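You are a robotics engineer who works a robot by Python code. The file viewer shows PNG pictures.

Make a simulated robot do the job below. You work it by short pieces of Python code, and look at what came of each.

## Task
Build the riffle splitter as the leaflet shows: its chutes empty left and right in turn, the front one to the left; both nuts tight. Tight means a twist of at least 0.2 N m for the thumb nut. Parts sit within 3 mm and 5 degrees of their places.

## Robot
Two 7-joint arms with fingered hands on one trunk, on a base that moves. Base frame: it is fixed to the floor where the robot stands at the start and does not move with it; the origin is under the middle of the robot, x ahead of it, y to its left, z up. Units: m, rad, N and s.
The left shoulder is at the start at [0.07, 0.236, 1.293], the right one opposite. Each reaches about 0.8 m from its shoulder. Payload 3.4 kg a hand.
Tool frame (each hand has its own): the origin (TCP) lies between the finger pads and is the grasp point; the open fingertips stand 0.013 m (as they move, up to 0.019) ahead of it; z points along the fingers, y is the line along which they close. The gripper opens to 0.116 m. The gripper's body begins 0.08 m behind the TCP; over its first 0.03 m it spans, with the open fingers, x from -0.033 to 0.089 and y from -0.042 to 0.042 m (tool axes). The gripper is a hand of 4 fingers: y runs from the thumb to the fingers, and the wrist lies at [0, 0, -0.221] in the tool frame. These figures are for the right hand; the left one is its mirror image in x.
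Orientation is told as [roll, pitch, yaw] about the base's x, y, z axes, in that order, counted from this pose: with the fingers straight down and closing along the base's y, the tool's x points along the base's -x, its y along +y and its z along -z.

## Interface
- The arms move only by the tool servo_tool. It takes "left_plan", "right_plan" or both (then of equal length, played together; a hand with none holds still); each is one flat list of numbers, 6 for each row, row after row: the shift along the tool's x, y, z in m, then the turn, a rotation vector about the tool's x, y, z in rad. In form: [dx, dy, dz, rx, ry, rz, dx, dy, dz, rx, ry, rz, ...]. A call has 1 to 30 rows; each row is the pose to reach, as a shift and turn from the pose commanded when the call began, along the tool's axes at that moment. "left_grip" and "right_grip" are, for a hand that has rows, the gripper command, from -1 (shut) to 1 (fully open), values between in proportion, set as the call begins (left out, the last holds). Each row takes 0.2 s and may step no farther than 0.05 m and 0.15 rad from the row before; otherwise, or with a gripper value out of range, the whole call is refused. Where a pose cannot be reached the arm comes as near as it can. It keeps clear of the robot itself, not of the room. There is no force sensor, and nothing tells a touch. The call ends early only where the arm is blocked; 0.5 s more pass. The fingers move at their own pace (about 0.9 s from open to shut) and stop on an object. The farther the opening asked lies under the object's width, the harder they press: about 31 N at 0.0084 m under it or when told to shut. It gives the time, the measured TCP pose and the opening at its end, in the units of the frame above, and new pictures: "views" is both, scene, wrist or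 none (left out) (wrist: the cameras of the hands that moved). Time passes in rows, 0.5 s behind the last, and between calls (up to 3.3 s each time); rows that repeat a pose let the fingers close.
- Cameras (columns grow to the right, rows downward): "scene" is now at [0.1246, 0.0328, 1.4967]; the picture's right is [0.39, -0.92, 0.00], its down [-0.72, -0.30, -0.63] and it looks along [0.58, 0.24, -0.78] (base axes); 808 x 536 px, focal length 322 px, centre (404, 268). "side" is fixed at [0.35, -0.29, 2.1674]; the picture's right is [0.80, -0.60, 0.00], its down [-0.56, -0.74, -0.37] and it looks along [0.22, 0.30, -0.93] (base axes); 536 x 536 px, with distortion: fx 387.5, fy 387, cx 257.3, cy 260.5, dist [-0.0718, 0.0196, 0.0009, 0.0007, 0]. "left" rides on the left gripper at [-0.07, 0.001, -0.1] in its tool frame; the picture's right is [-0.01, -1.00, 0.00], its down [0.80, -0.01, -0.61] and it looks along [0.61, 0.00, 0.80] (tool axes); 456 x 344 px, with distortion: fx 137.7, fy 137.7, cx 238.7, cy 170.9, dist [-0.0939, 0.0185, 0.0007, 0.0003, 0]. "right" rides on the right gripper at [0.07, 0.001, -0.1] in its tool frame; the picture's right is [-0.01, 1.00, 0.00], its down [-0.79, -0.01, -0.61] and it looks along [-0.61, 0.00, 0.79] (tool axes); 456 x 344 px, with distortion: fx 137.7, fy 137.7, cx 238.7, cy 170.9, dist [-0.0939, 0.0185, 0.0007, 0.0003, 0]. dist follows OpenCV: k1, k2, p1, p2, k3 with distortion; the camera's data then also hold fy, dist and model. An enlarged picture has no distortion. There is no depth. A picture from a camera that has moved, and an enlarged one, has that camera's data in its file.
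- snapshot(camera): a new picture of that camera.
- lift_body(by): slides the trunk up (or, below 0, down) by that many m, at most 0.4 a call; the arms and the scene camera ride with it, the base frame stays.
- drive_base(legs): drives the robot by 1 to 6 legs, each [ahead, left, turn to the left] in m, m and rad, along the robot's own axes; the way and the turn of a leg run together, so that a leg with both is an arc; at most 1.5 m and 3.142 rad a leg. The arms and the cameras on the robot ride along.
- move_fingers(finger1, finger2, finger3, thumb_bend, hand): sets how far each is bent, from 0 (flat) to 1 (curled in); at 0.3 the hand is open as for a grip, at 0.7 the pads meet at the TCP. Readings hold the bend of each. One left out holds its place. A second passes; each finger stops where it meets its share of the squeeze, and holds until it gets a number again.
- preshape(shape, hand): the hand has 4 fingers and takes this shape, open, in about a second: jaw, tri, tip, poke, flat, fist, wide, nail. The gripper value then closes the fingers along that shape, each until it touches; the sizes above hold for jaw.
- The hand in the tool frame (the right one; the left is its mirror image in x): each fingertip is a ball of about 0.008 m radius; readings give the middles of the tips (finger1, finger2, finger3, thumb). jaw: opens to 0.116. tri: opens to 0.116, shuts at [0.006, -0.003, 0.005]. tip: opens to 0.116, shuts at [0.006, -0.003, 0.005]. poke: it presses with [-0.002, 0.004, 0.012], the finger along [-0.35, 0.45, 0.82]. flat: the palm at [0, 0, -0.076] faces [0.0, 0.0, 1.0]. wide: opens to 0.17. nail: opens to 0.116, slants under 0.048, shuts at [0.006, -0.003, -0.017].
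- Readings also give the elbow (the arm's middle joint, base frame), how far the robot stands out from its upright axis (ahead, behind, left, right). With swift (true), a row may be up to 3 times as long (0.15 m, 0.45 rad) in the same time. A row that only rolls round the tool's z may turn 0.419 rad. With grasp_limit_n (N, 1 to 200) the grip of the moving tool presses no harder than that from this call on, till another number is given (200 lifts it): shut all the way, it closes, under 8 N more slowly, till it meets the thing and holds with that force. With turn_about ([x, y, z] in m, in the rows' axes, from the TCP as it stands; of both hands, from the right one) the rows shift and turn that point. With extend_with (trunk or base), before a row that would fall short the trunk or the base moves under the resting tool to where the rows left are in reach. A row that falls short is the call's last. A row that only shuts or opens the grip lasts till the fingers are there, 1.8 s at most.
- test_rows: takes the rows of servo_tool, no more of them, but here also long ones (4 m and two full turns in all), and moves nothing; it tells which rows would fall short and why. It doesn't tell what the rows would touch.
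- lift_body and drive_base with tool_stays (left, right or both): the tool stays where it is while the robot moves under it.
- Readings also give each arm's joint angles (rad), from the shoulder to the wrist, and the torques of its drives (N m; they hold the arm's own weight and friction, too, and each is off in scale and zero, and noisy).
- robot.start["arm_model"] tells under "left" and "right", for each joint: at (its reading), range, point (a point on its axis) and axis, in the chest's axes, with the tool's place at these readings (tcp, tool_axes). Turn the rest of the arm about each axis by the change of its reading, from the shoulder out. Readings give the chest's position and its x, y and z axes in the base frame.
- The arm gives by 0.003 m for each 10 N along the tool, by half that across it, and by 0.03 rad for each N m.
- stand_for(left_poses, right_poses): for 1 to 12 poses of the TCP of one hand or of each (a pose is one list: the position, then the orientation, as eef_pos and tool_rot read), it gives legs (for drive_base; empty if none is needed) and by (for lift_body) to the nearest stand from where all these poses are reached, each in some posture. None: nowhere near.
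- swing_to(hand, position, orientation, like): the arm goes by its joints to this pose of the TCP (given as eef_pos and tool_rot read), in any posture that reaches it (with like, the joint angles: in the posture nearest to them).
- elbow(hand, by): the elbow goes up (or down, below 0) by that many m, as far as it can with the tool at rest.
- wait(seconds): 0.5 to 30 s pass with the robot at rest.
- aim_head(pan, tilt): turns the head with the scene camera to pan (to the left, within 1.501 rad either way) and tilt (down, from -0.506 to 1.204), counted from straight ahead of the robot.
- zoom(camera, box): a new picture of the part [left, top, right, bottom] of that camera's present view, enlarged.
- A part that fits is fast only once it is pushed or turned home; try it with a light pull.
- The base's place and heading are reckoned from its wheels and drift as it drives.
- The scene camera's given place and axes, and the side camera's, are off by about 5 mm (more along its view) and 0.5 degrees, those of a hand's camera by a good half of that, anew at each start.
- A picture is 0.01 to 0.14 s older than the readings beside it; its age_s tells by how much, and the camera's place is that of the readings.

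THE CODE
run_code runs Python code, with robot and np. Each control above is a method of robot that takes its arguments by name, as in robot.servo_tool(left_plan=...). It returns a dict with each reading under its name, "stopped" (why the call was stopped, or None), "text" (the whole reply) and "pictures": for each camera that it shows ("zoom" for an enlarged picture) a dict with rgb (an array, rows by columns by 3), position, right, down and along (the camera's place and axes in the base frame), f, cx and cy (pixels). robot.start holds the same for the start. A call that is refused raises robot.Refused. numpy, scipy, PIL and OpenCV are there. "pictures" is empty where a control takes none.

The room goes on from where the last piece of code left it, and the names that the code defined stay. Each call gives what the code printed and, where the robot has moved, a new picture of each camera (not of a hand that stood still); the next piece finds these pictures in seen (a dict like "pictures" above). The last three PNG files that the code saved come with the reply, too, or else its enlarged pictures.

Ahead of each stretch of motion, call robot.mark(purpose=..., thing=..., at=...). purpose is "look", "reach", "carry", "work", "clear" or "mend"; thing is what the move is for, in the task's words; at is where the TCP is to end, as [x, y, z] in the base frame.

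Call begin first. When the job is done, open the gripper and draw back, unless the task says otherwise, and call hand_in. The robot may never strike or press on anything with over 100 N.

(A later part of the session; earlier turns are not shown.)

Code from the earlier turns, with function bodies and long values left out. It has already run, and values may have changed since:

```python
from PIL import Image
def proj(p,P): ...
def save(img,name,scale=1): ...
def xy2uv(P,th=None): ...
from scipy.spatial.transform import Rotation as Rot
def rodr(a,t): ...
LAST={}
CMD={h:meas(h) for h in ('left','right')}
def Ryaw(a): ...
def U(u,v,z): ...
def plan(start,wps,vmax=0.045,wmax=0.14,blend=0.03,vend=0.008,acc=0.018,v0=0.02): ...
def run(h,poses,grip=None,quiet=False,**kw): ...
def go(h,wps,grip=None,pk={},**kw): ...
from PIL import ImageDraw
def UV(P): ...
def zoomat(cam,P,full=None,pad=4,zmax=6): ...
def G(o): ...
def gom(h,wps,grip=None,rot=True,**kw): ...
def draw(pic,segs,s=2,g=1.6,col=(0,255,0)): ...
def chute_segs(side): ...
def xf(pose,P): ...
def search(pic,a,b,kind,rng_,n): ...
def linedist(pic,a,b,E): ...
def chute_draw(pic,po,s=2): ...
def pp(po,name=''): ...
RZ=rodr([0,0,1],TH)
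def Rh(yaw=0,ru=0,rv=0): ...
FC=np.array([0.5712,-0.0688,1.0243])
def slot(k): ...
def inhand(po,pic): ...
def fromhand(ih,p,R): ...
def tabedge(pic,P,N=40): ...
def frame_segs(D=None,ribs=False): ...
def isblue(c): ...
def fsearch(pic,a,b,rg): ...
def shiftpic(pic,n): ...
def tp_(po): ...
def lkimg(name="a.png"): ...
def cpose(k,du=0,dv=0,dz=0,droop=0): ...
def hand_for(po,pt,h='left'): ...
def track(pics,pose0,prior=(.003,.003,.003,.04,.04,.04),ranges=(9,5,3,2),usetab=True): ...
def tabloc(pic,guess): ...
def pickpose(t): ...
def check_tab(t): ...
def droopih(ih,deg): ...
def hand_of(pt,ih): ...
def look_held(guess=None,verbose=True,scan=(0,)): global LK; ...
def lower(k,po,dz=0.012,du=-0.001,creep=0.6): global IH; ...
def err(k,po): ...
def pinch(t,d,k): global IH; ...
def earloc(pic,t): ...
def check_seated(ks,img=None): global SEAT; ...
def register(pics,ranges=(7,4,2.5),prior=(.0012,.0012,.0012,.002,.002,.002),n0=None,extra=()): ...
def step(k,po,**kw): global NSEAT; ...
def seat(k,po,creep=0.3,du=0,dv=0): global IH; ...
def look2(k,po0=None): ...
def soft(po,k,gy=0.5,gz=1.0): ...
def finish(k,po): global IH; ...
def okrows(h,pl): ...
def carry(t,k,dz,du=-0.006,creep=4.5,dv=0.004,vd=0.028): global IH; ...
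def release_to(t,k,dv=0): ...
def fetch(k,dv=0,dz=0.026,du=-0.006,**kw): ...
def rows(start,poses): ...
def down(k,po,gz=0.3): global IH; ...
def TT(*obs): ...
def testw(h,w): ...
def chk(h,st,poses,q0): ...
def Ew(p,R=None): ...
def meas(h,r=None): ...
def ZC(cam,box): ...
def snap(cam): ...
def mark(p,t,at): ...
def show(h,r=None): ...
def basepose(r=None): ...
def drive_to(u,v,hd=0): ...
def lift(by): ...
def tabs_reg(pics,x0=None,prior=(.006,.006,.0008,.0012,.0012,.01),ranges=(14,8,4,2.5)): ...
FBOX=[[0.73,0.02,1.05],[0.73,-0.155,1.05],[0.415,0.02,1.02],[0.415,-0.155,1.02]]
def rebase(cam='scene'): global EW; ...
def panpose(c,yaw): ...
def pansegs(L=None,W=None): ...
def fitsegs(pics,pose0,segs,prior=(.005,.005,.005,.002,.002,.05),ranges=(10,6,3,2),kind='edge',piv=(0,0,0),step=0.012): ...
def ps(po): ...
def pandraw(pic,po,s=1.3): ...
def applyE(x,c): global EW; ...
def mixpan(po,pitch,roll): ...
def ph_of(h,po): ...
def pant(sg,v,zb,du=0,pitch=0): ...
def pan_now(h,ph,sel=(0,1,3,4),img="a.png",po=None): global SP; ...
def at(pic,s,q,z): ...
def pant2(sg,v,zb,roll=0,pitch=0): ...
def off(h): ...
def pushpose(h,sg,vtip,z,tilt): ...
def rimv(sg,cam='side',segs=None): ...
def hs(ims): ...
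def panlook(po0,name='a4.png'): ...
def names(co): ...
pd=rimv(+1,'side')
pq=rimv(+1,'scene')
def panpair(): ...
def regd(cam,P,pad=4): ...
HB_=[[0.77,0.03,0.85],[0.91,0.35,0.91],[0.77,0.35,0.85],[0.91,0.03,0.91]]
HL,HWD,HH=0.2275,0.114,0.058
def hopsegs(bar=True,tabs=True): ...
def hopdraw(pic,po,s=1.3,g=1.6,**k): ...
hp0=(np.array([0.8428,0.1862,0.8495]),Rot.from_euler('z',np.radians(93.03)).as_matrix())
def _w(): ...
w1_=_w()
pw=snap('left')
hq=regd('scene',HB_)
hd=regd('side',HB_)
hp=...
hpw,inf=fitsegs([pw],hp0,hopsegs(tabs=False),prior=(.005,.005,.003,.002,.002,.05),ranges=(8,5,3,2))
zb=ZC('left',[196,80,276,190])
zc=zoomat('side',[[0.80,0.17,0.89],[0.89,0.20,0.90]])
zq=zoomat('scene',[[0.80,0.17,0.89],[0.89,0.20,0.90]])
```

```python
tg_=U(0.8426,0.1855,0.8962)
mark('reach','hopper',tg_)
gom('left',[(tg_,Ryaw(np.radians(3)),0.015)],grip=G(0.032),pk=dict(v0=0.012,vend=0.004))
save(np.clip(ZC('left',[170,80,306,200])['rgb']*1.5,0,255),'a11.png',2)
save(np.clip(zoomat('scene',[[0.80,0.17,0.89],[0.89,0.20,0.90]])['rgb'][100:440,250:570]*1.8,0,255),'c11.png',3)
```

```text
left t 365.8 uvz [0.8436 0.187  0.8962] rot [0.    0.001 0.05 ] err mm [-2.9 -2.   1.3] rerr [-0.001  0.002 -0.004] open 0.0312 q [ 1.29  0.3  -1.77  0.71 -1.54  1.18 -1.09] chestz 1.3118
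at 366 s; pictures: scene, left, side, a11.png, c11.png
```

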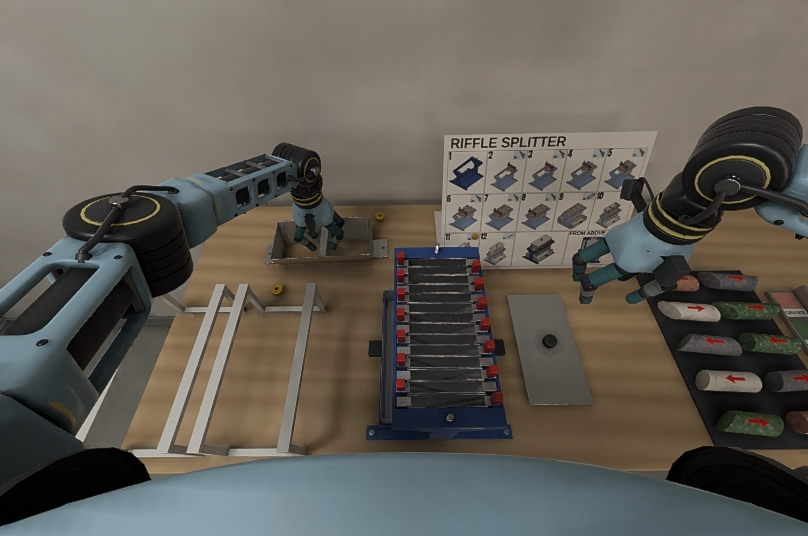

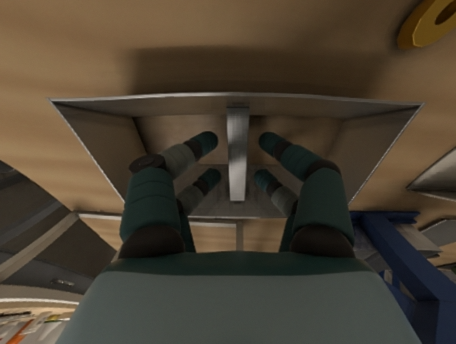

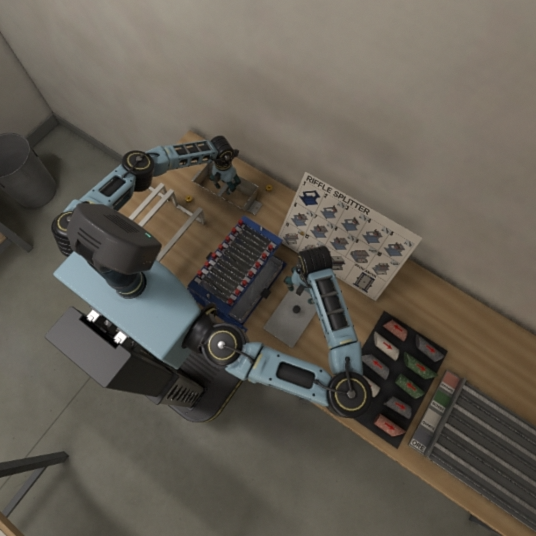

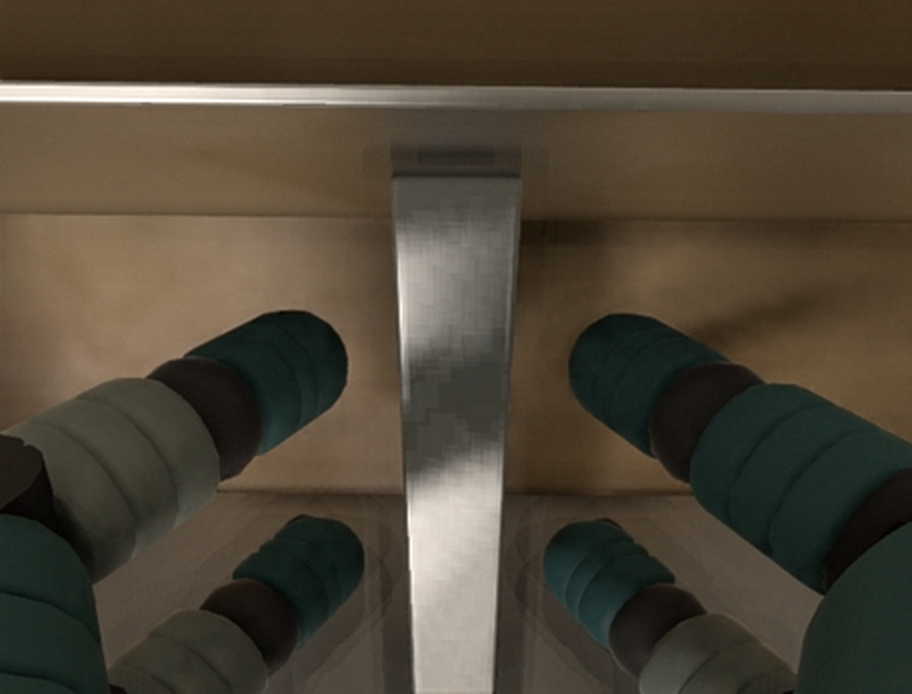

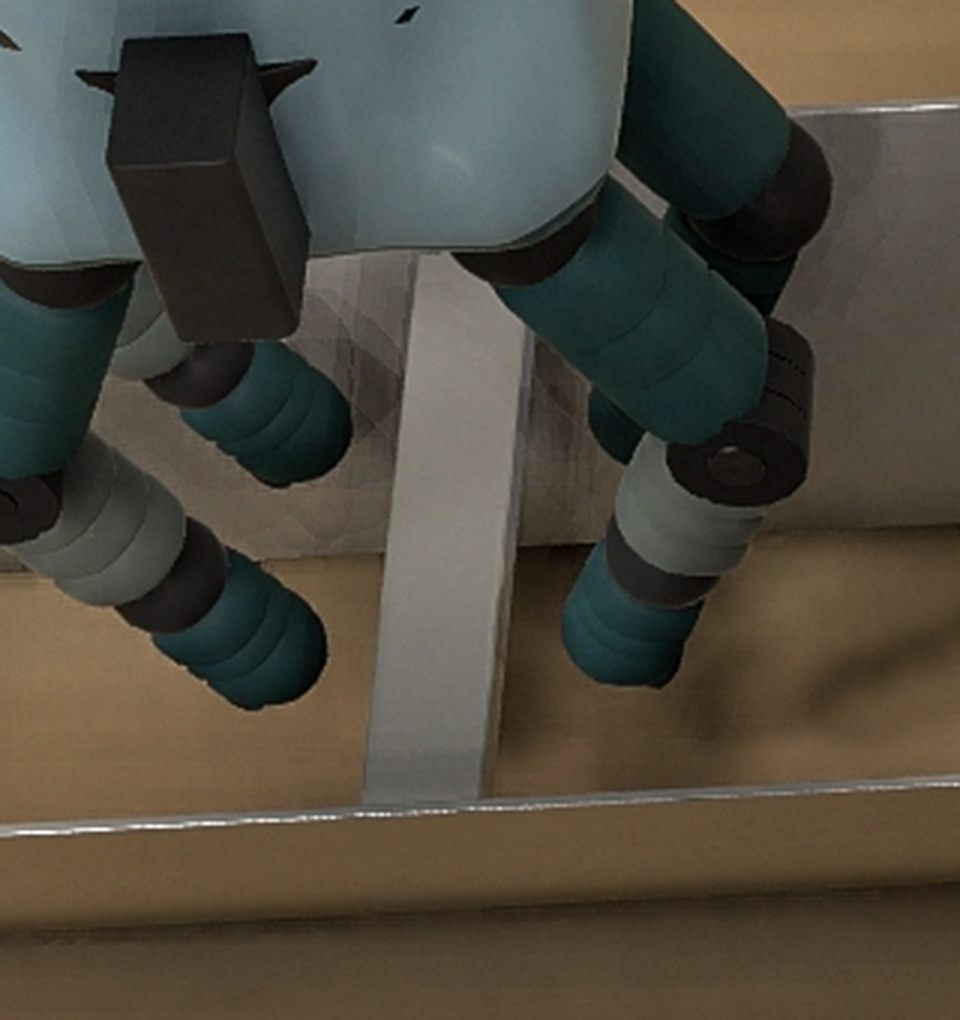

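```python
tq0=LAST['left_joint torques']
run('left',[CMD['left']],grip=-1)
mark('carry','hopper',U(FC[0],FC[1],1.075))
go('left',[(CMD['left'][0]+[0,0,0.04],CMD['left'][1],0.015)],pk=dict(v0=0.004,vend=0.012))
print(tq0,LAST['left_joint torques'],LAST['left_fingertips'])
pw=snap('left');hq=regd('scene',HB_);hd=regd('side',HB_)
hp1,inf=fitsegs([hq,hd],(hp0[0]+[0,0,0.039],hp0[1]),hopsegs(bar=False),prior=(.005,.005,.005,.05,.05,.05),ranges=(10,6,4,3,2));print(inf,ps(hp1))
print(ph_of('left',hp1)[0])
save(hopdraw(hd,hp1,1.8),'a10.png');save(hopdraw(hq,hp1,1.6),'b10.png')
```

```text
left t 367.9 uvz [0.8436 0.1881 0.8958] rot [0.002 0.001 0.048] err mm [-2.8 -0.9  0.9] rerr [ 0.001  0.003 -0.006] open 0.0121 q [ 1.29  0.3  -1.77  0.71 -1.54  1.18 -1.09] chestz 1.3126
left t 369.9 uvz [0.8434 0.1882 0.9357] rot [0.   0.   0.05] err mm [-3.  -0.9  0.8] rerr [-0.     0.001 -0.004] open 0.0122 q [ 1.37  0.38 -1.76  0.87 -1.54  1.24 -1.01] chestz 1.3126
[14.81, 0.22, 2.72, -1.26, -0.01, -0.04, 0.12] [17.82, 0.31, 5.37, -1.38, 0.05, 0.04, 0.04] [[-0.0191, 0.0131, 0.0032], [0.0194, 0.0136, 0.0042], [0.0189, -0.0121, 0.0047], [-0.0177, -0.0121, 0.004]]
{'n': 119, 'inl': 0.97} ([0.842, 0.1859, 0.8902], [-0.91, 0.31, 93.42])
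[ 0.0015 -0.0021  0.0455]
at 370 s; pictures: scene, left, side, a10.png, b10.png
```

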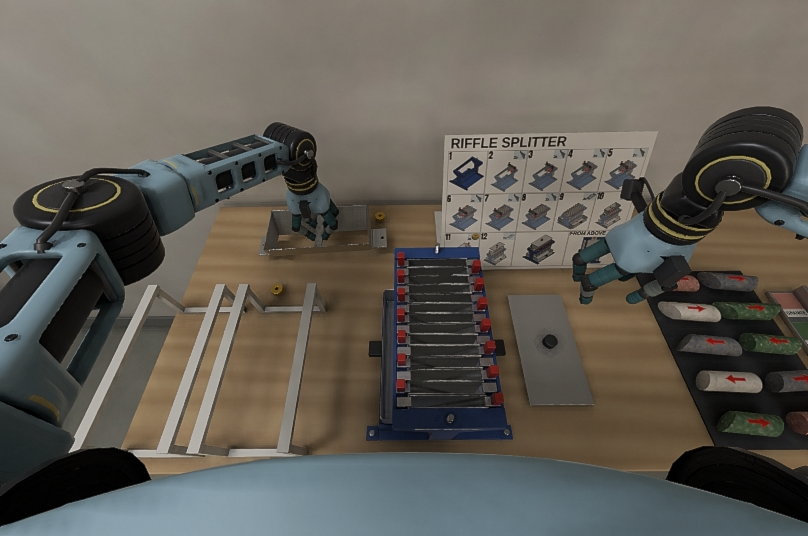

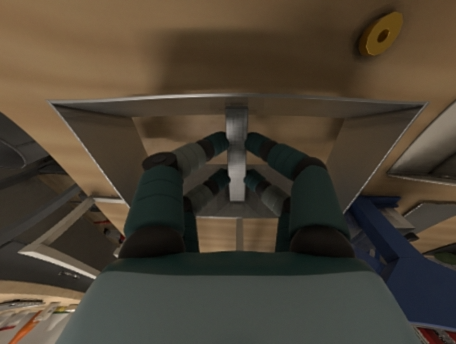

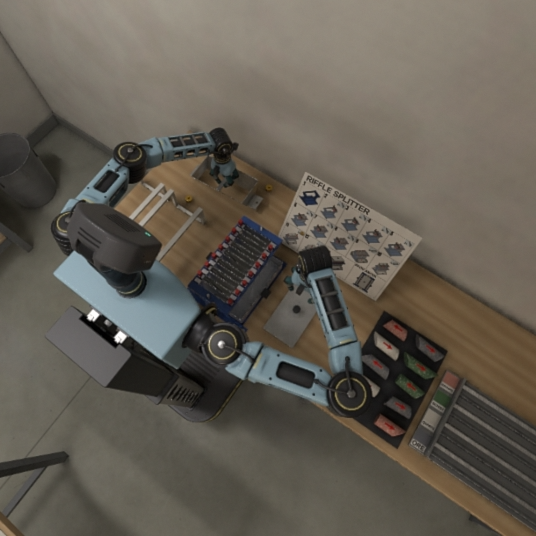

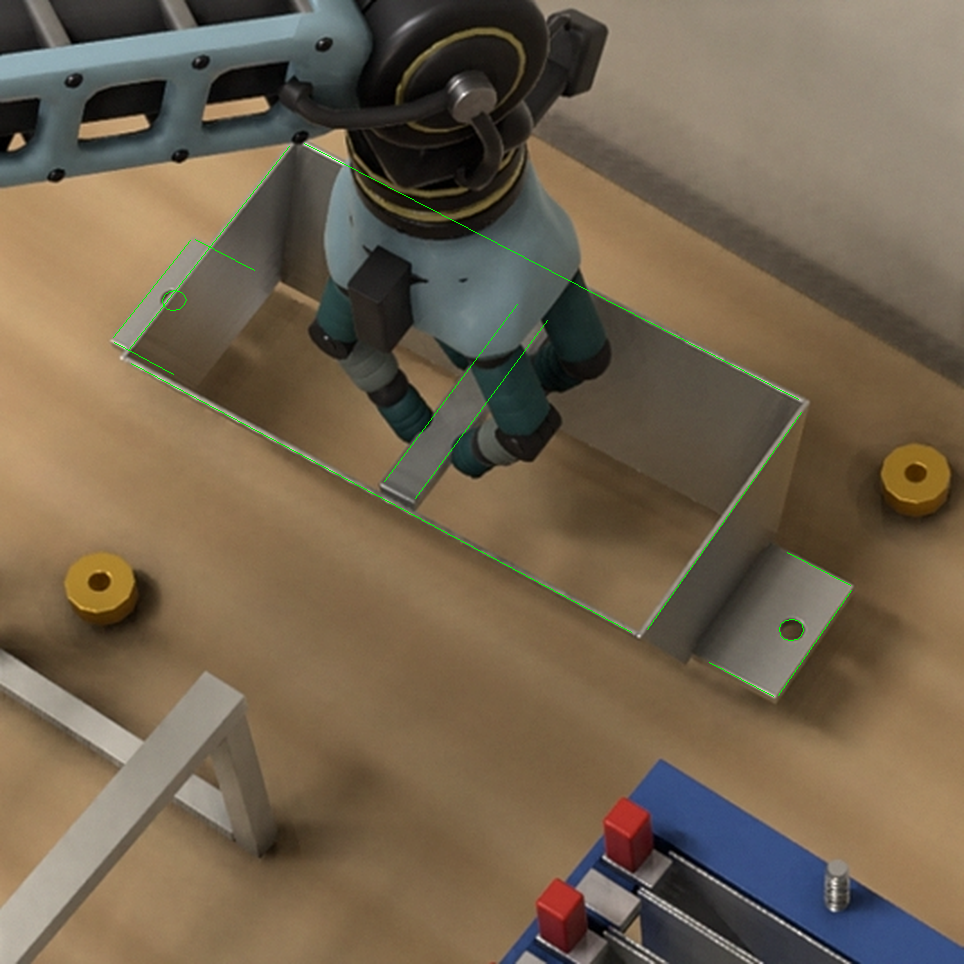

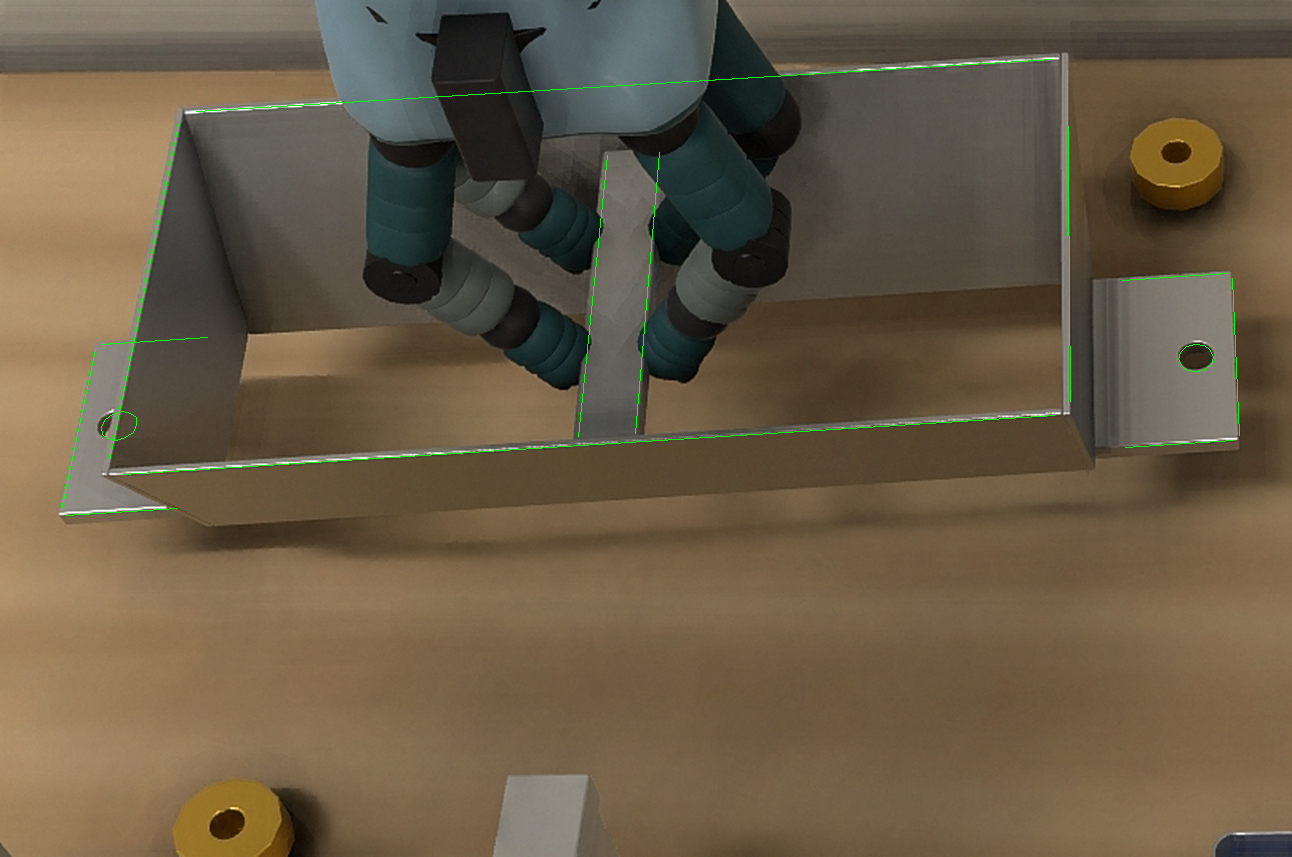

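```python
def hpose(u,v,z,yaw,pitch=0): return (np.array([u,v,z]),Rot.from_rotvec([0,np.radians(pitch),0]).as_matrix()@Rot.from_euler('z',np.radians(yaw)).as_matrix())
hp1c=(hp1[0]+[0.0008,0.0015,0],Rot.from_euler('xyz',np.radians([-0.5,0.3,93.2])).as_matrix())
HIH=ph_of('left',hp1c)
def _w():
    w=[(*hand_for(hp1c,hpose(0.825,0.186,0.99,95)),0.03),(*hand_for(hp1c,hpose(0.74,0.13,1.08,120)),0.035),(*hand_for(hp1c,hpose(0.585,-0.052,1.08,176)),0.035),(*hand_for(hp1c,hpose(FC[0],FC[1],1.058,180)),0.015)]
    okrows('left',plan(CMD['left'],w));return w
go('left',_w(),pk=dict(blend=0.05,v0=0.012,vend=0.005,wmax=0.12,acc=0.01))
def hopnow():
    p,R=meas('left');return (RZ.T@(p+R@HIH[0]),RZ.T@R@HIH[1])
HF_=[[0.41,-0.135,1.03],[0.735,0.0,1.12],[0.41,0.0,1.03],[0.735,-0.135,1.12]]
fq=snap('scene');fd_=snap('side')
hq=zoomat('scene',HF_,fq);hd=zoomat('side',HF_,fd_);pw=snap('left')
hp2=hopnow();print(ps(hp2))
save(hopdraw(hq,hp2,1.8),'a10.png');save(hopdraw(hd,hp2,1.9),'b10.png');save(np.clip(pw['rgb']*1.5,0,255),'c10.png',2.4)
```

```text
left t 375.8 uvz [ 0.5665 -0.0683  1.1032] rot [0.001 0.006 1.567] err mm [-3.6 -3.7  0.5] rerr [ 0.003 -0.003 -0.002] open 0.0122 q [ 1.8   0.14 -1.7   1.9  -1.39  1.4   1.73] chestz 1.3125
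([0.5671, -0.0693, 1.0577], [-0.16, 0.24, -179.88])
at 376 s; pictures: scene, left, side, a10.png, b10.png, c10.png
```

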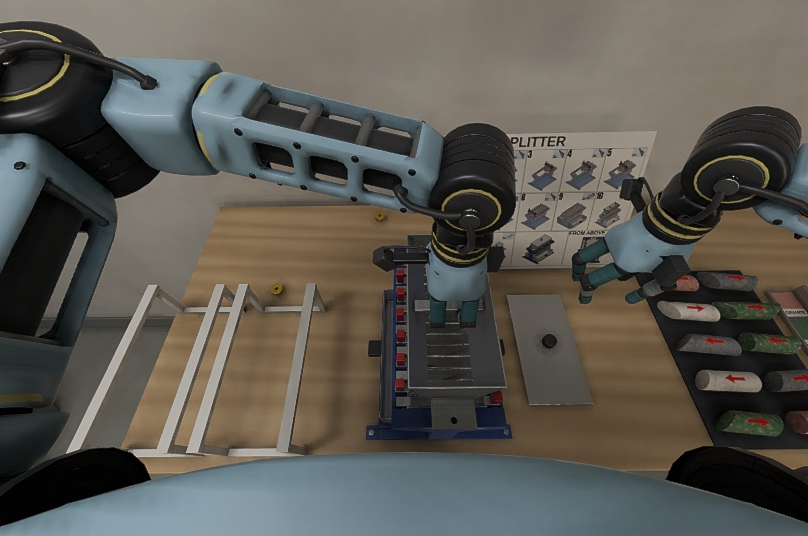

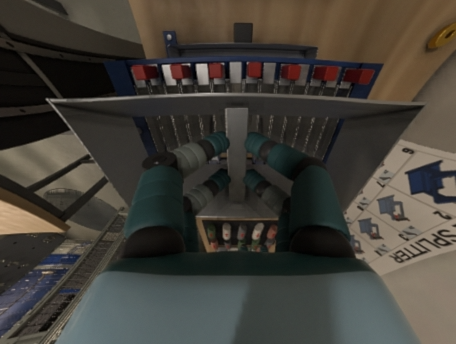

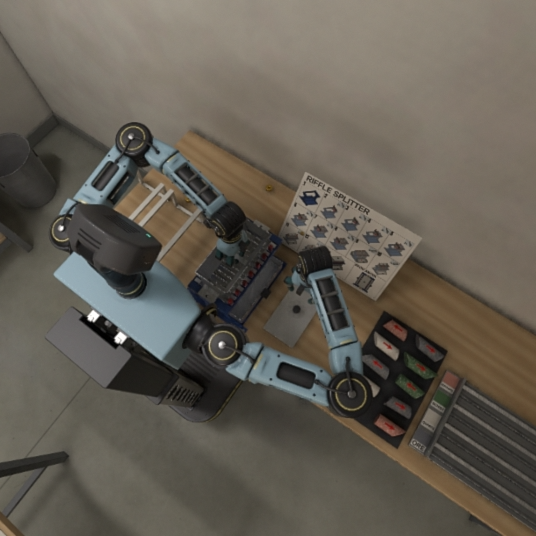

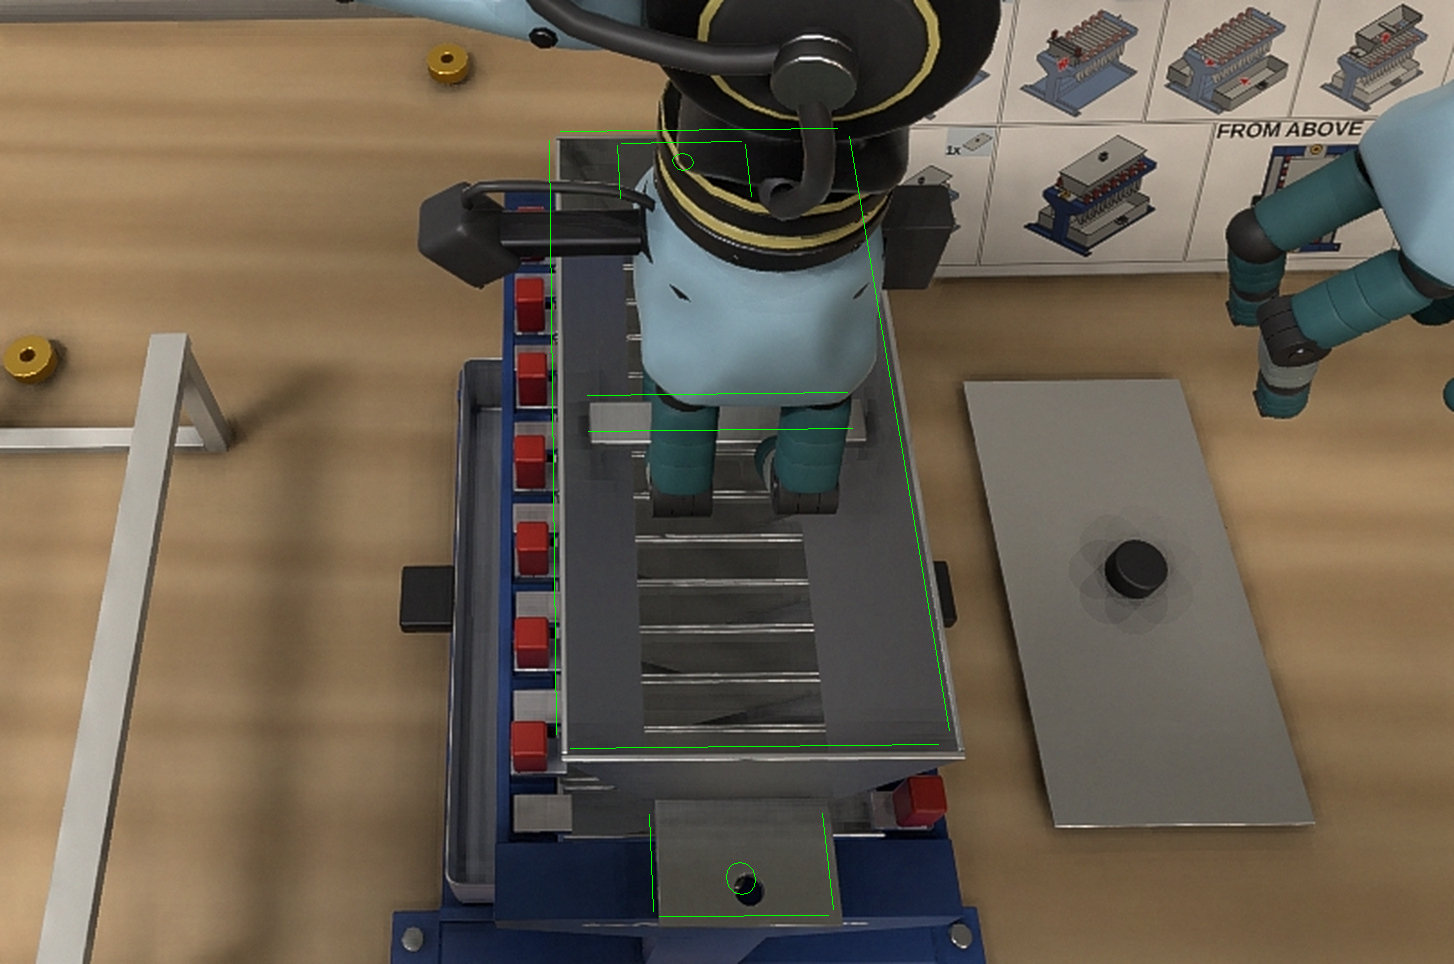

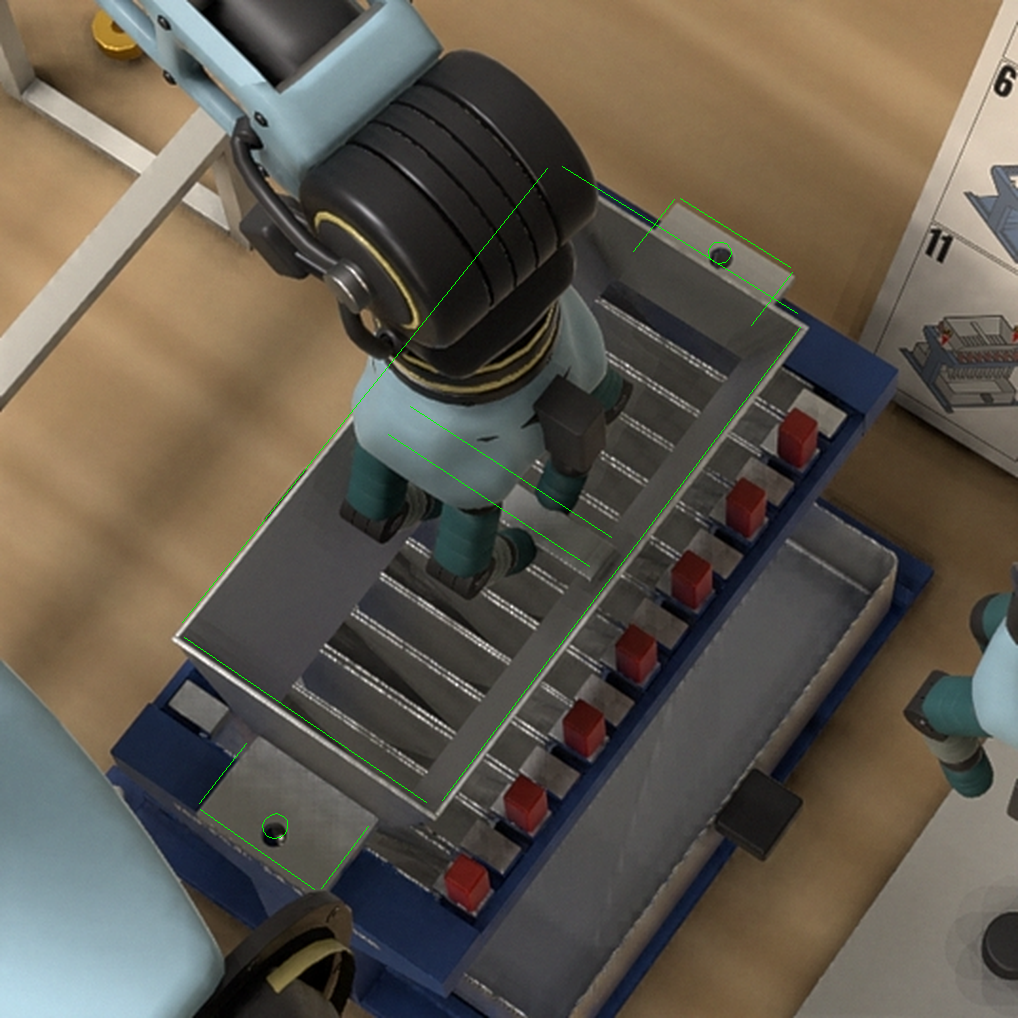

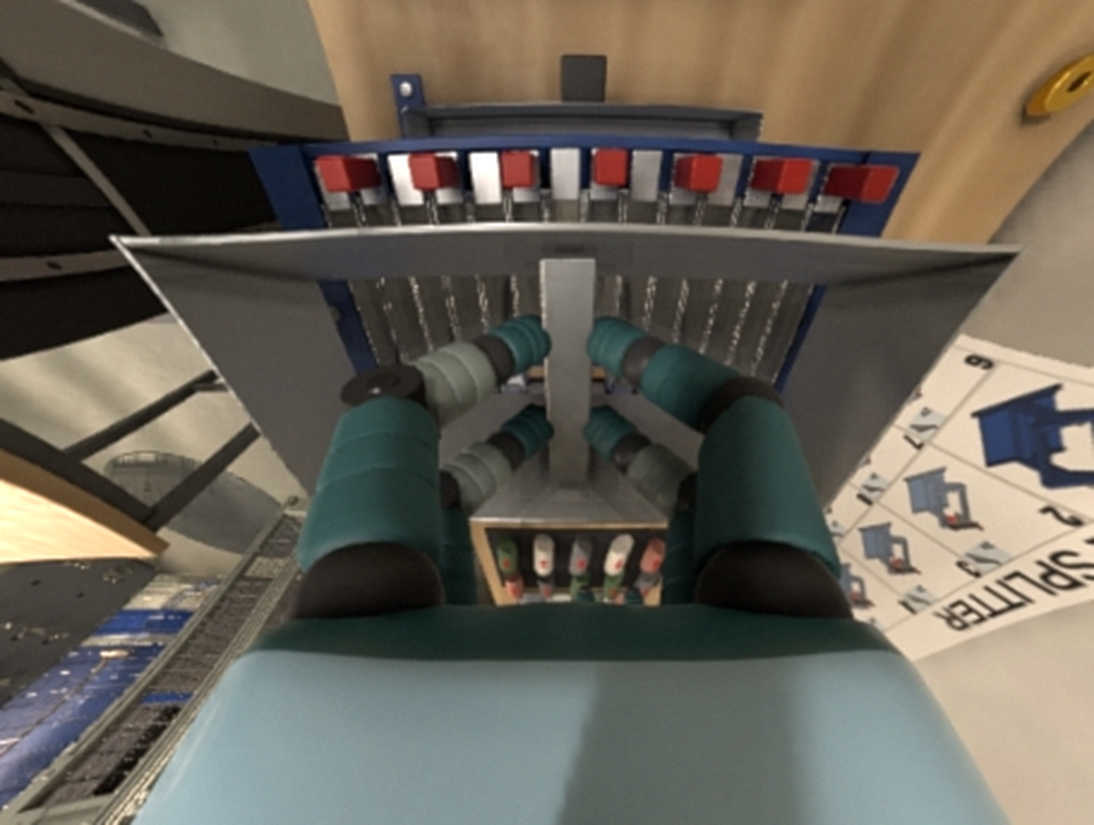

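```python
STUD=[np.array([0.4304,-0.0688,1.047]),np.array([0.7122,-0.0686,1.047])]
def ring(c,r,n=16,R=np.eye(3)):
    P=[c+R@[r*np.cos(a),r*np.sin(a),0] for a in np.linspace(0,2*np.pi,n+1)];return list(zip(P[:-1],P[1:]))
def crop(pic,c,half=45,s=5,g=1.8,ov=()):
    q=proj(pic,UV([c]))[0];x0,y0=int(round(q[0]))-half,int(round(q[1]))-half
    I=Image.fromarray(np.clip(pic['rgb']*g,0,255).astype(np.uint8)).crop((x0,y0,x0+2*half,y0+2*half)).resize((2*half*s,2*half*s),Image.BICUBIC);d=ImageDraw.Draw(I)
    for segs,col in ov:
        for a,b in segs:
            q=(proj(pic,UV([a,b]))-[x0,y0]+.5)*s-.5;d.line([*q[0],*q[1]],fill=col)
    return np.array(I)
def regx(cam):
    fd=snap(cam);fp=zoomat(cam,FBOX,fd,pad=10);x,inf=tabs_reg([fp],prior=(.002,.002,.001,.001,.001,.0015),ranges=(5,4,2.5));return fd,x,inf
# studs in the earlier registered pictures
save(hs([crop(pd,STUD[0],30,7,1.8,[(ring(STUD[0],0.003),(255,0,0))]),crop(pd,STUD[1],30,7,1.8,[(ring(STUD[1],0.003),(255,0,0))]),crop(pq,STUD[0],30,7,1.8,[(ring(STUD[0],0.003),(255,0,0))])]),'a12.png')
def hoplook(po0,name='b12.png'):
    fq,xq,iq=regx('scene');fd,xd,id_=regx('side');print(xq.round(4),iq,xd.round(4),id_)
    hq=shiftpic(zoomat('scene',HF_,fq),xq);hd=shiftpic(zoomat('side',HF_,fd),xd)
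    zq=shiftpic(zoomat('scene',[STUD[0]+[0.03,0,0]],fq),xq);z0=shiftpic(zoomat('side',[STUD[0]+[0.03,0,0]],fd),xd);z1=shiftpic(zoomat('side',[STUD[1]],fd),xd)
    po,inf=fitsegs([hq,hd,zq,z0,z1],po0,hopsegs(bar=False),prior=(.005,.005,.005,.05,.05,.05),ranges=(12,8,5,3,2));print(inf,ps(po))
    H=xf(po,[(0.141,0,0.003),(-0.141,0,0.003)]);print('holes-studs mm',((H-STUD)*1000).round(1))
    ims=[crop(p_,H[k],36,7,2.0,[(ring(H[k],0.0046),(0,255,0)),(ring(STUD[k],0.003),(255,0,0))]) for p_,k in((zq,0),(z0,0),(z1,1))]
    save(hs(ims),name);return po,(zq,z0,z1,hq,hd)
hp3,pz=hoplook((hp2[0]+[-0.002,-0.002,0],hp2[1]))
save(hs([hopdraw(pz[3],hp3,1.3),hopdraw(pz[4],hp3,1.3)]),'c12.png')
```

```text
[ 0.0011  0.0003 -0.0008  0.0001  0.0001 -0.    ] {'tabs': 5, 'n': 147, 'inl': 0.88} [-0.0007 -0.0007  0.0012 -0.0001 -0.     -0.0032] {'tabs': 7, 'n': 201, 'inl': 0.74}
{'n': 196, 'inl': 0.99} ([0.5653, -0.0715, 1.0555], [-0.97, 0.71, 179.84])
holes-studs mm [[-6.2 -2.4  9.7]
 [-6.  -3.4 13.2]]
at 376 s; pictures: a12.png, b12.png, c12.png
```

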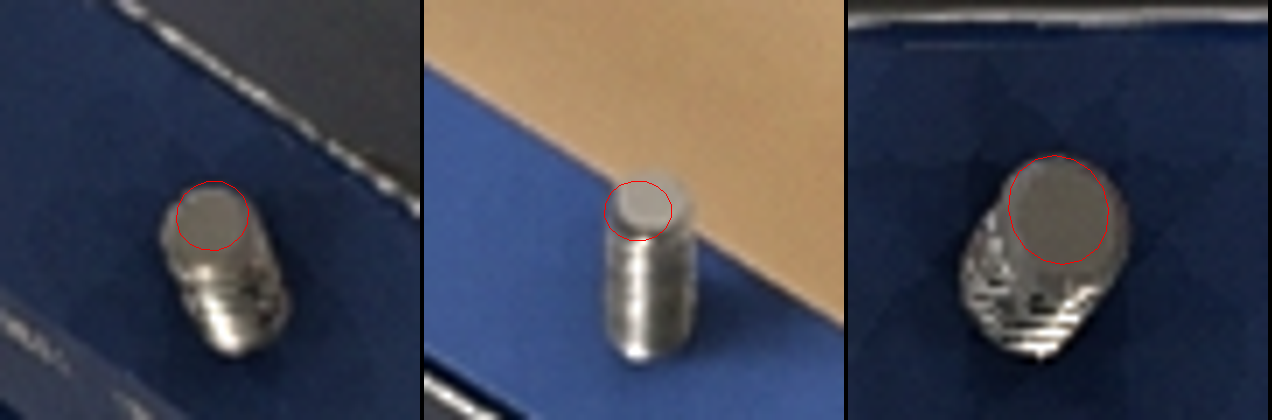

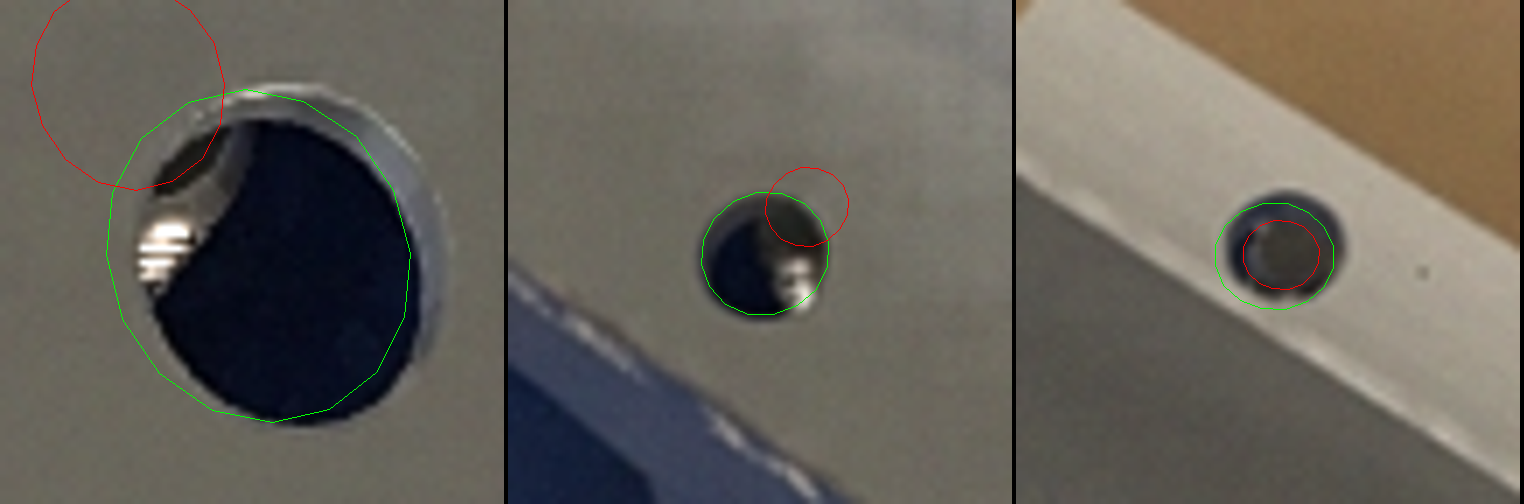

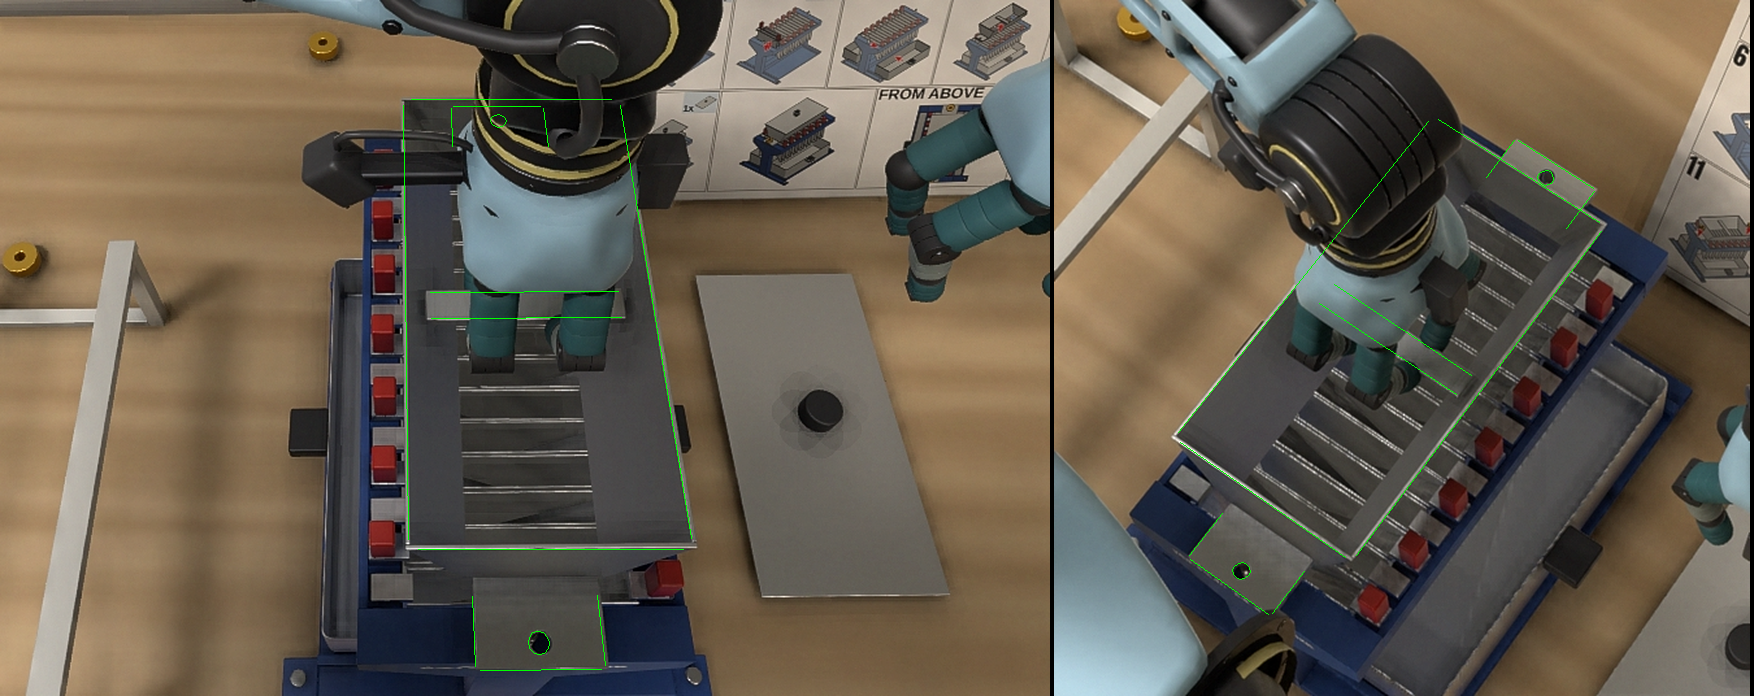

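```python
m0_=meas('left')[0]
go('left',[(CMD['left'][0]+RZ@[0.007,0.0033,-0.007],CMD['left'][1],0.004)],pk=dict(v0=0.003,vend=0.002))
d_=xy2uv(meas('left')[0]-m0_);print(d_)
hp4,pz=hoplook((hp3[0]+d_,hp3[1]))
```

```text
left t 376.8 uvz [ 0.574  -0.0641  1.0965] rot [0.003 0.006 1.568] err mm [-3.  -2.8  0.8] rerr [ 0.002 -0.002 -0.001] open 0.0121 q [ 1.78  0.15 -1.72  1.89 -1.41  1.39  1.71] chestz 1.3124
[ 0.0075  0.0042 -0.0067]
[ 0.0008  0.0001 -0.0005  0.0001  0.0001  0.0004] {'tabs': 6, 'n': 166, 'inl': 0.88} [-0.0007 -0.0007  0.001  -0.0001 -0.0001 -0.0032] {'tabs': 7, 'n': 199, 'inl': 0.73}
{'n': 200, 'inl': 1.0} ([0.5719, -0.0677, 1.0488], [-1.14, 0.21, 179.63])
holes-studs mm [[ 0.5  2.   4.2]
 [ 0.7 -0.   5.3]]
at 377 s; pictures: scene, left, side, b12.png
```

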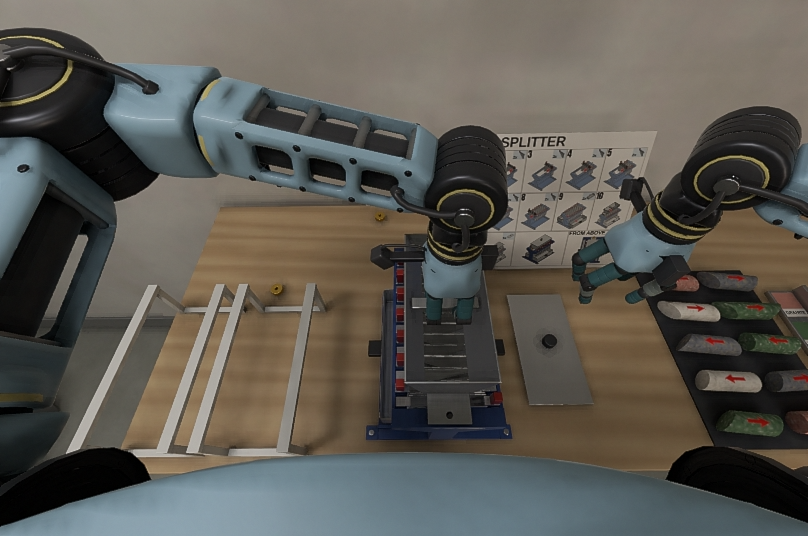

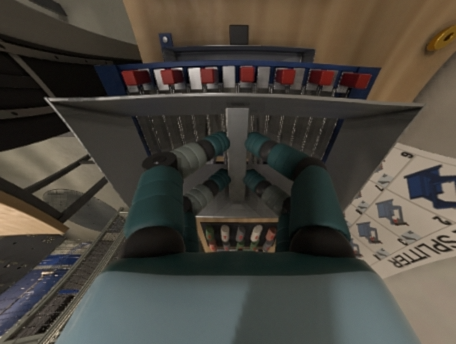

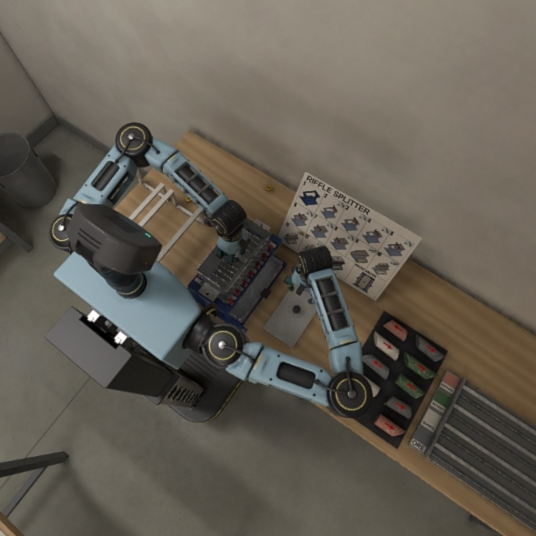

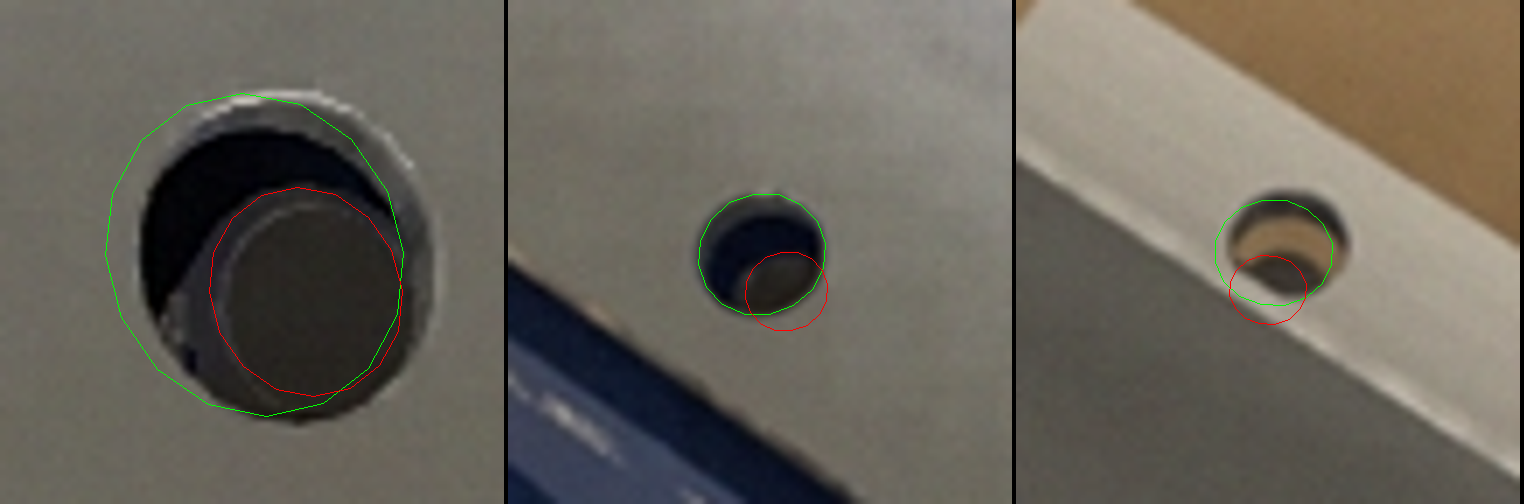

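```python
m0_=meas('left')[0]
p_,R_=CMD['left'];R1_=rodr([0,0,1],np.radians(0.4))@R_
run('left',[(p_+RZ@[-0.0005,-0.001,-0.001],R1_),(p_+RZ@[-0.0005,-0.001,-0.003],R1_),(p_+RZ@[-0.0005,-0.001,-0.005],R1_),(p_+RZ@[-0.0005,-0.001,-0.007],R1_)])
d_=xy2uv(meas('left')[0]-m0_);print(d_,LAST['left_joint torques'])
hp5,pz=hoplook((hp4[0]+d_,hp4[1]))
```

```text
left t 378.0 uvz [ 0.5723 -0.0646  1.0891] rot [0.003 0.005 1.575] err mm [-4.3 -2.3  0.4] rerr [ 0.003 -0.001 -0.001] open 0.0121 q [ 1.77  0.14 -1.73  1.89 -1.42  1.38  1.72] chestz 1.3124
[-0.0017 -0.0005 -0.0074] [11.87, 1.48, 6.67, -1.64, 0.06, -0.04, 0.08]
[ 0.0007  0.0001 -0.0002  0.0003 -0.0001  0.    ] {'tabs': 5, 'n': 144, 'inl': 0.88} [-0.0007 -0.0007  0.0012 -0.0001 -0.     -0.0031] {'tabs': 7, 'n': 201, 'inl': 0.72}
{'n': 195, 'inl': 0.98} ([0.5712, -0.0684, 1.0421], [-1.19, 0.08, -179.97])
holes-studs mm [[-0.2  0.3 -2. ]
 [-0.   0.3 -1.7]]
at 378 s; pictures: scene, left, side, b12.png
```

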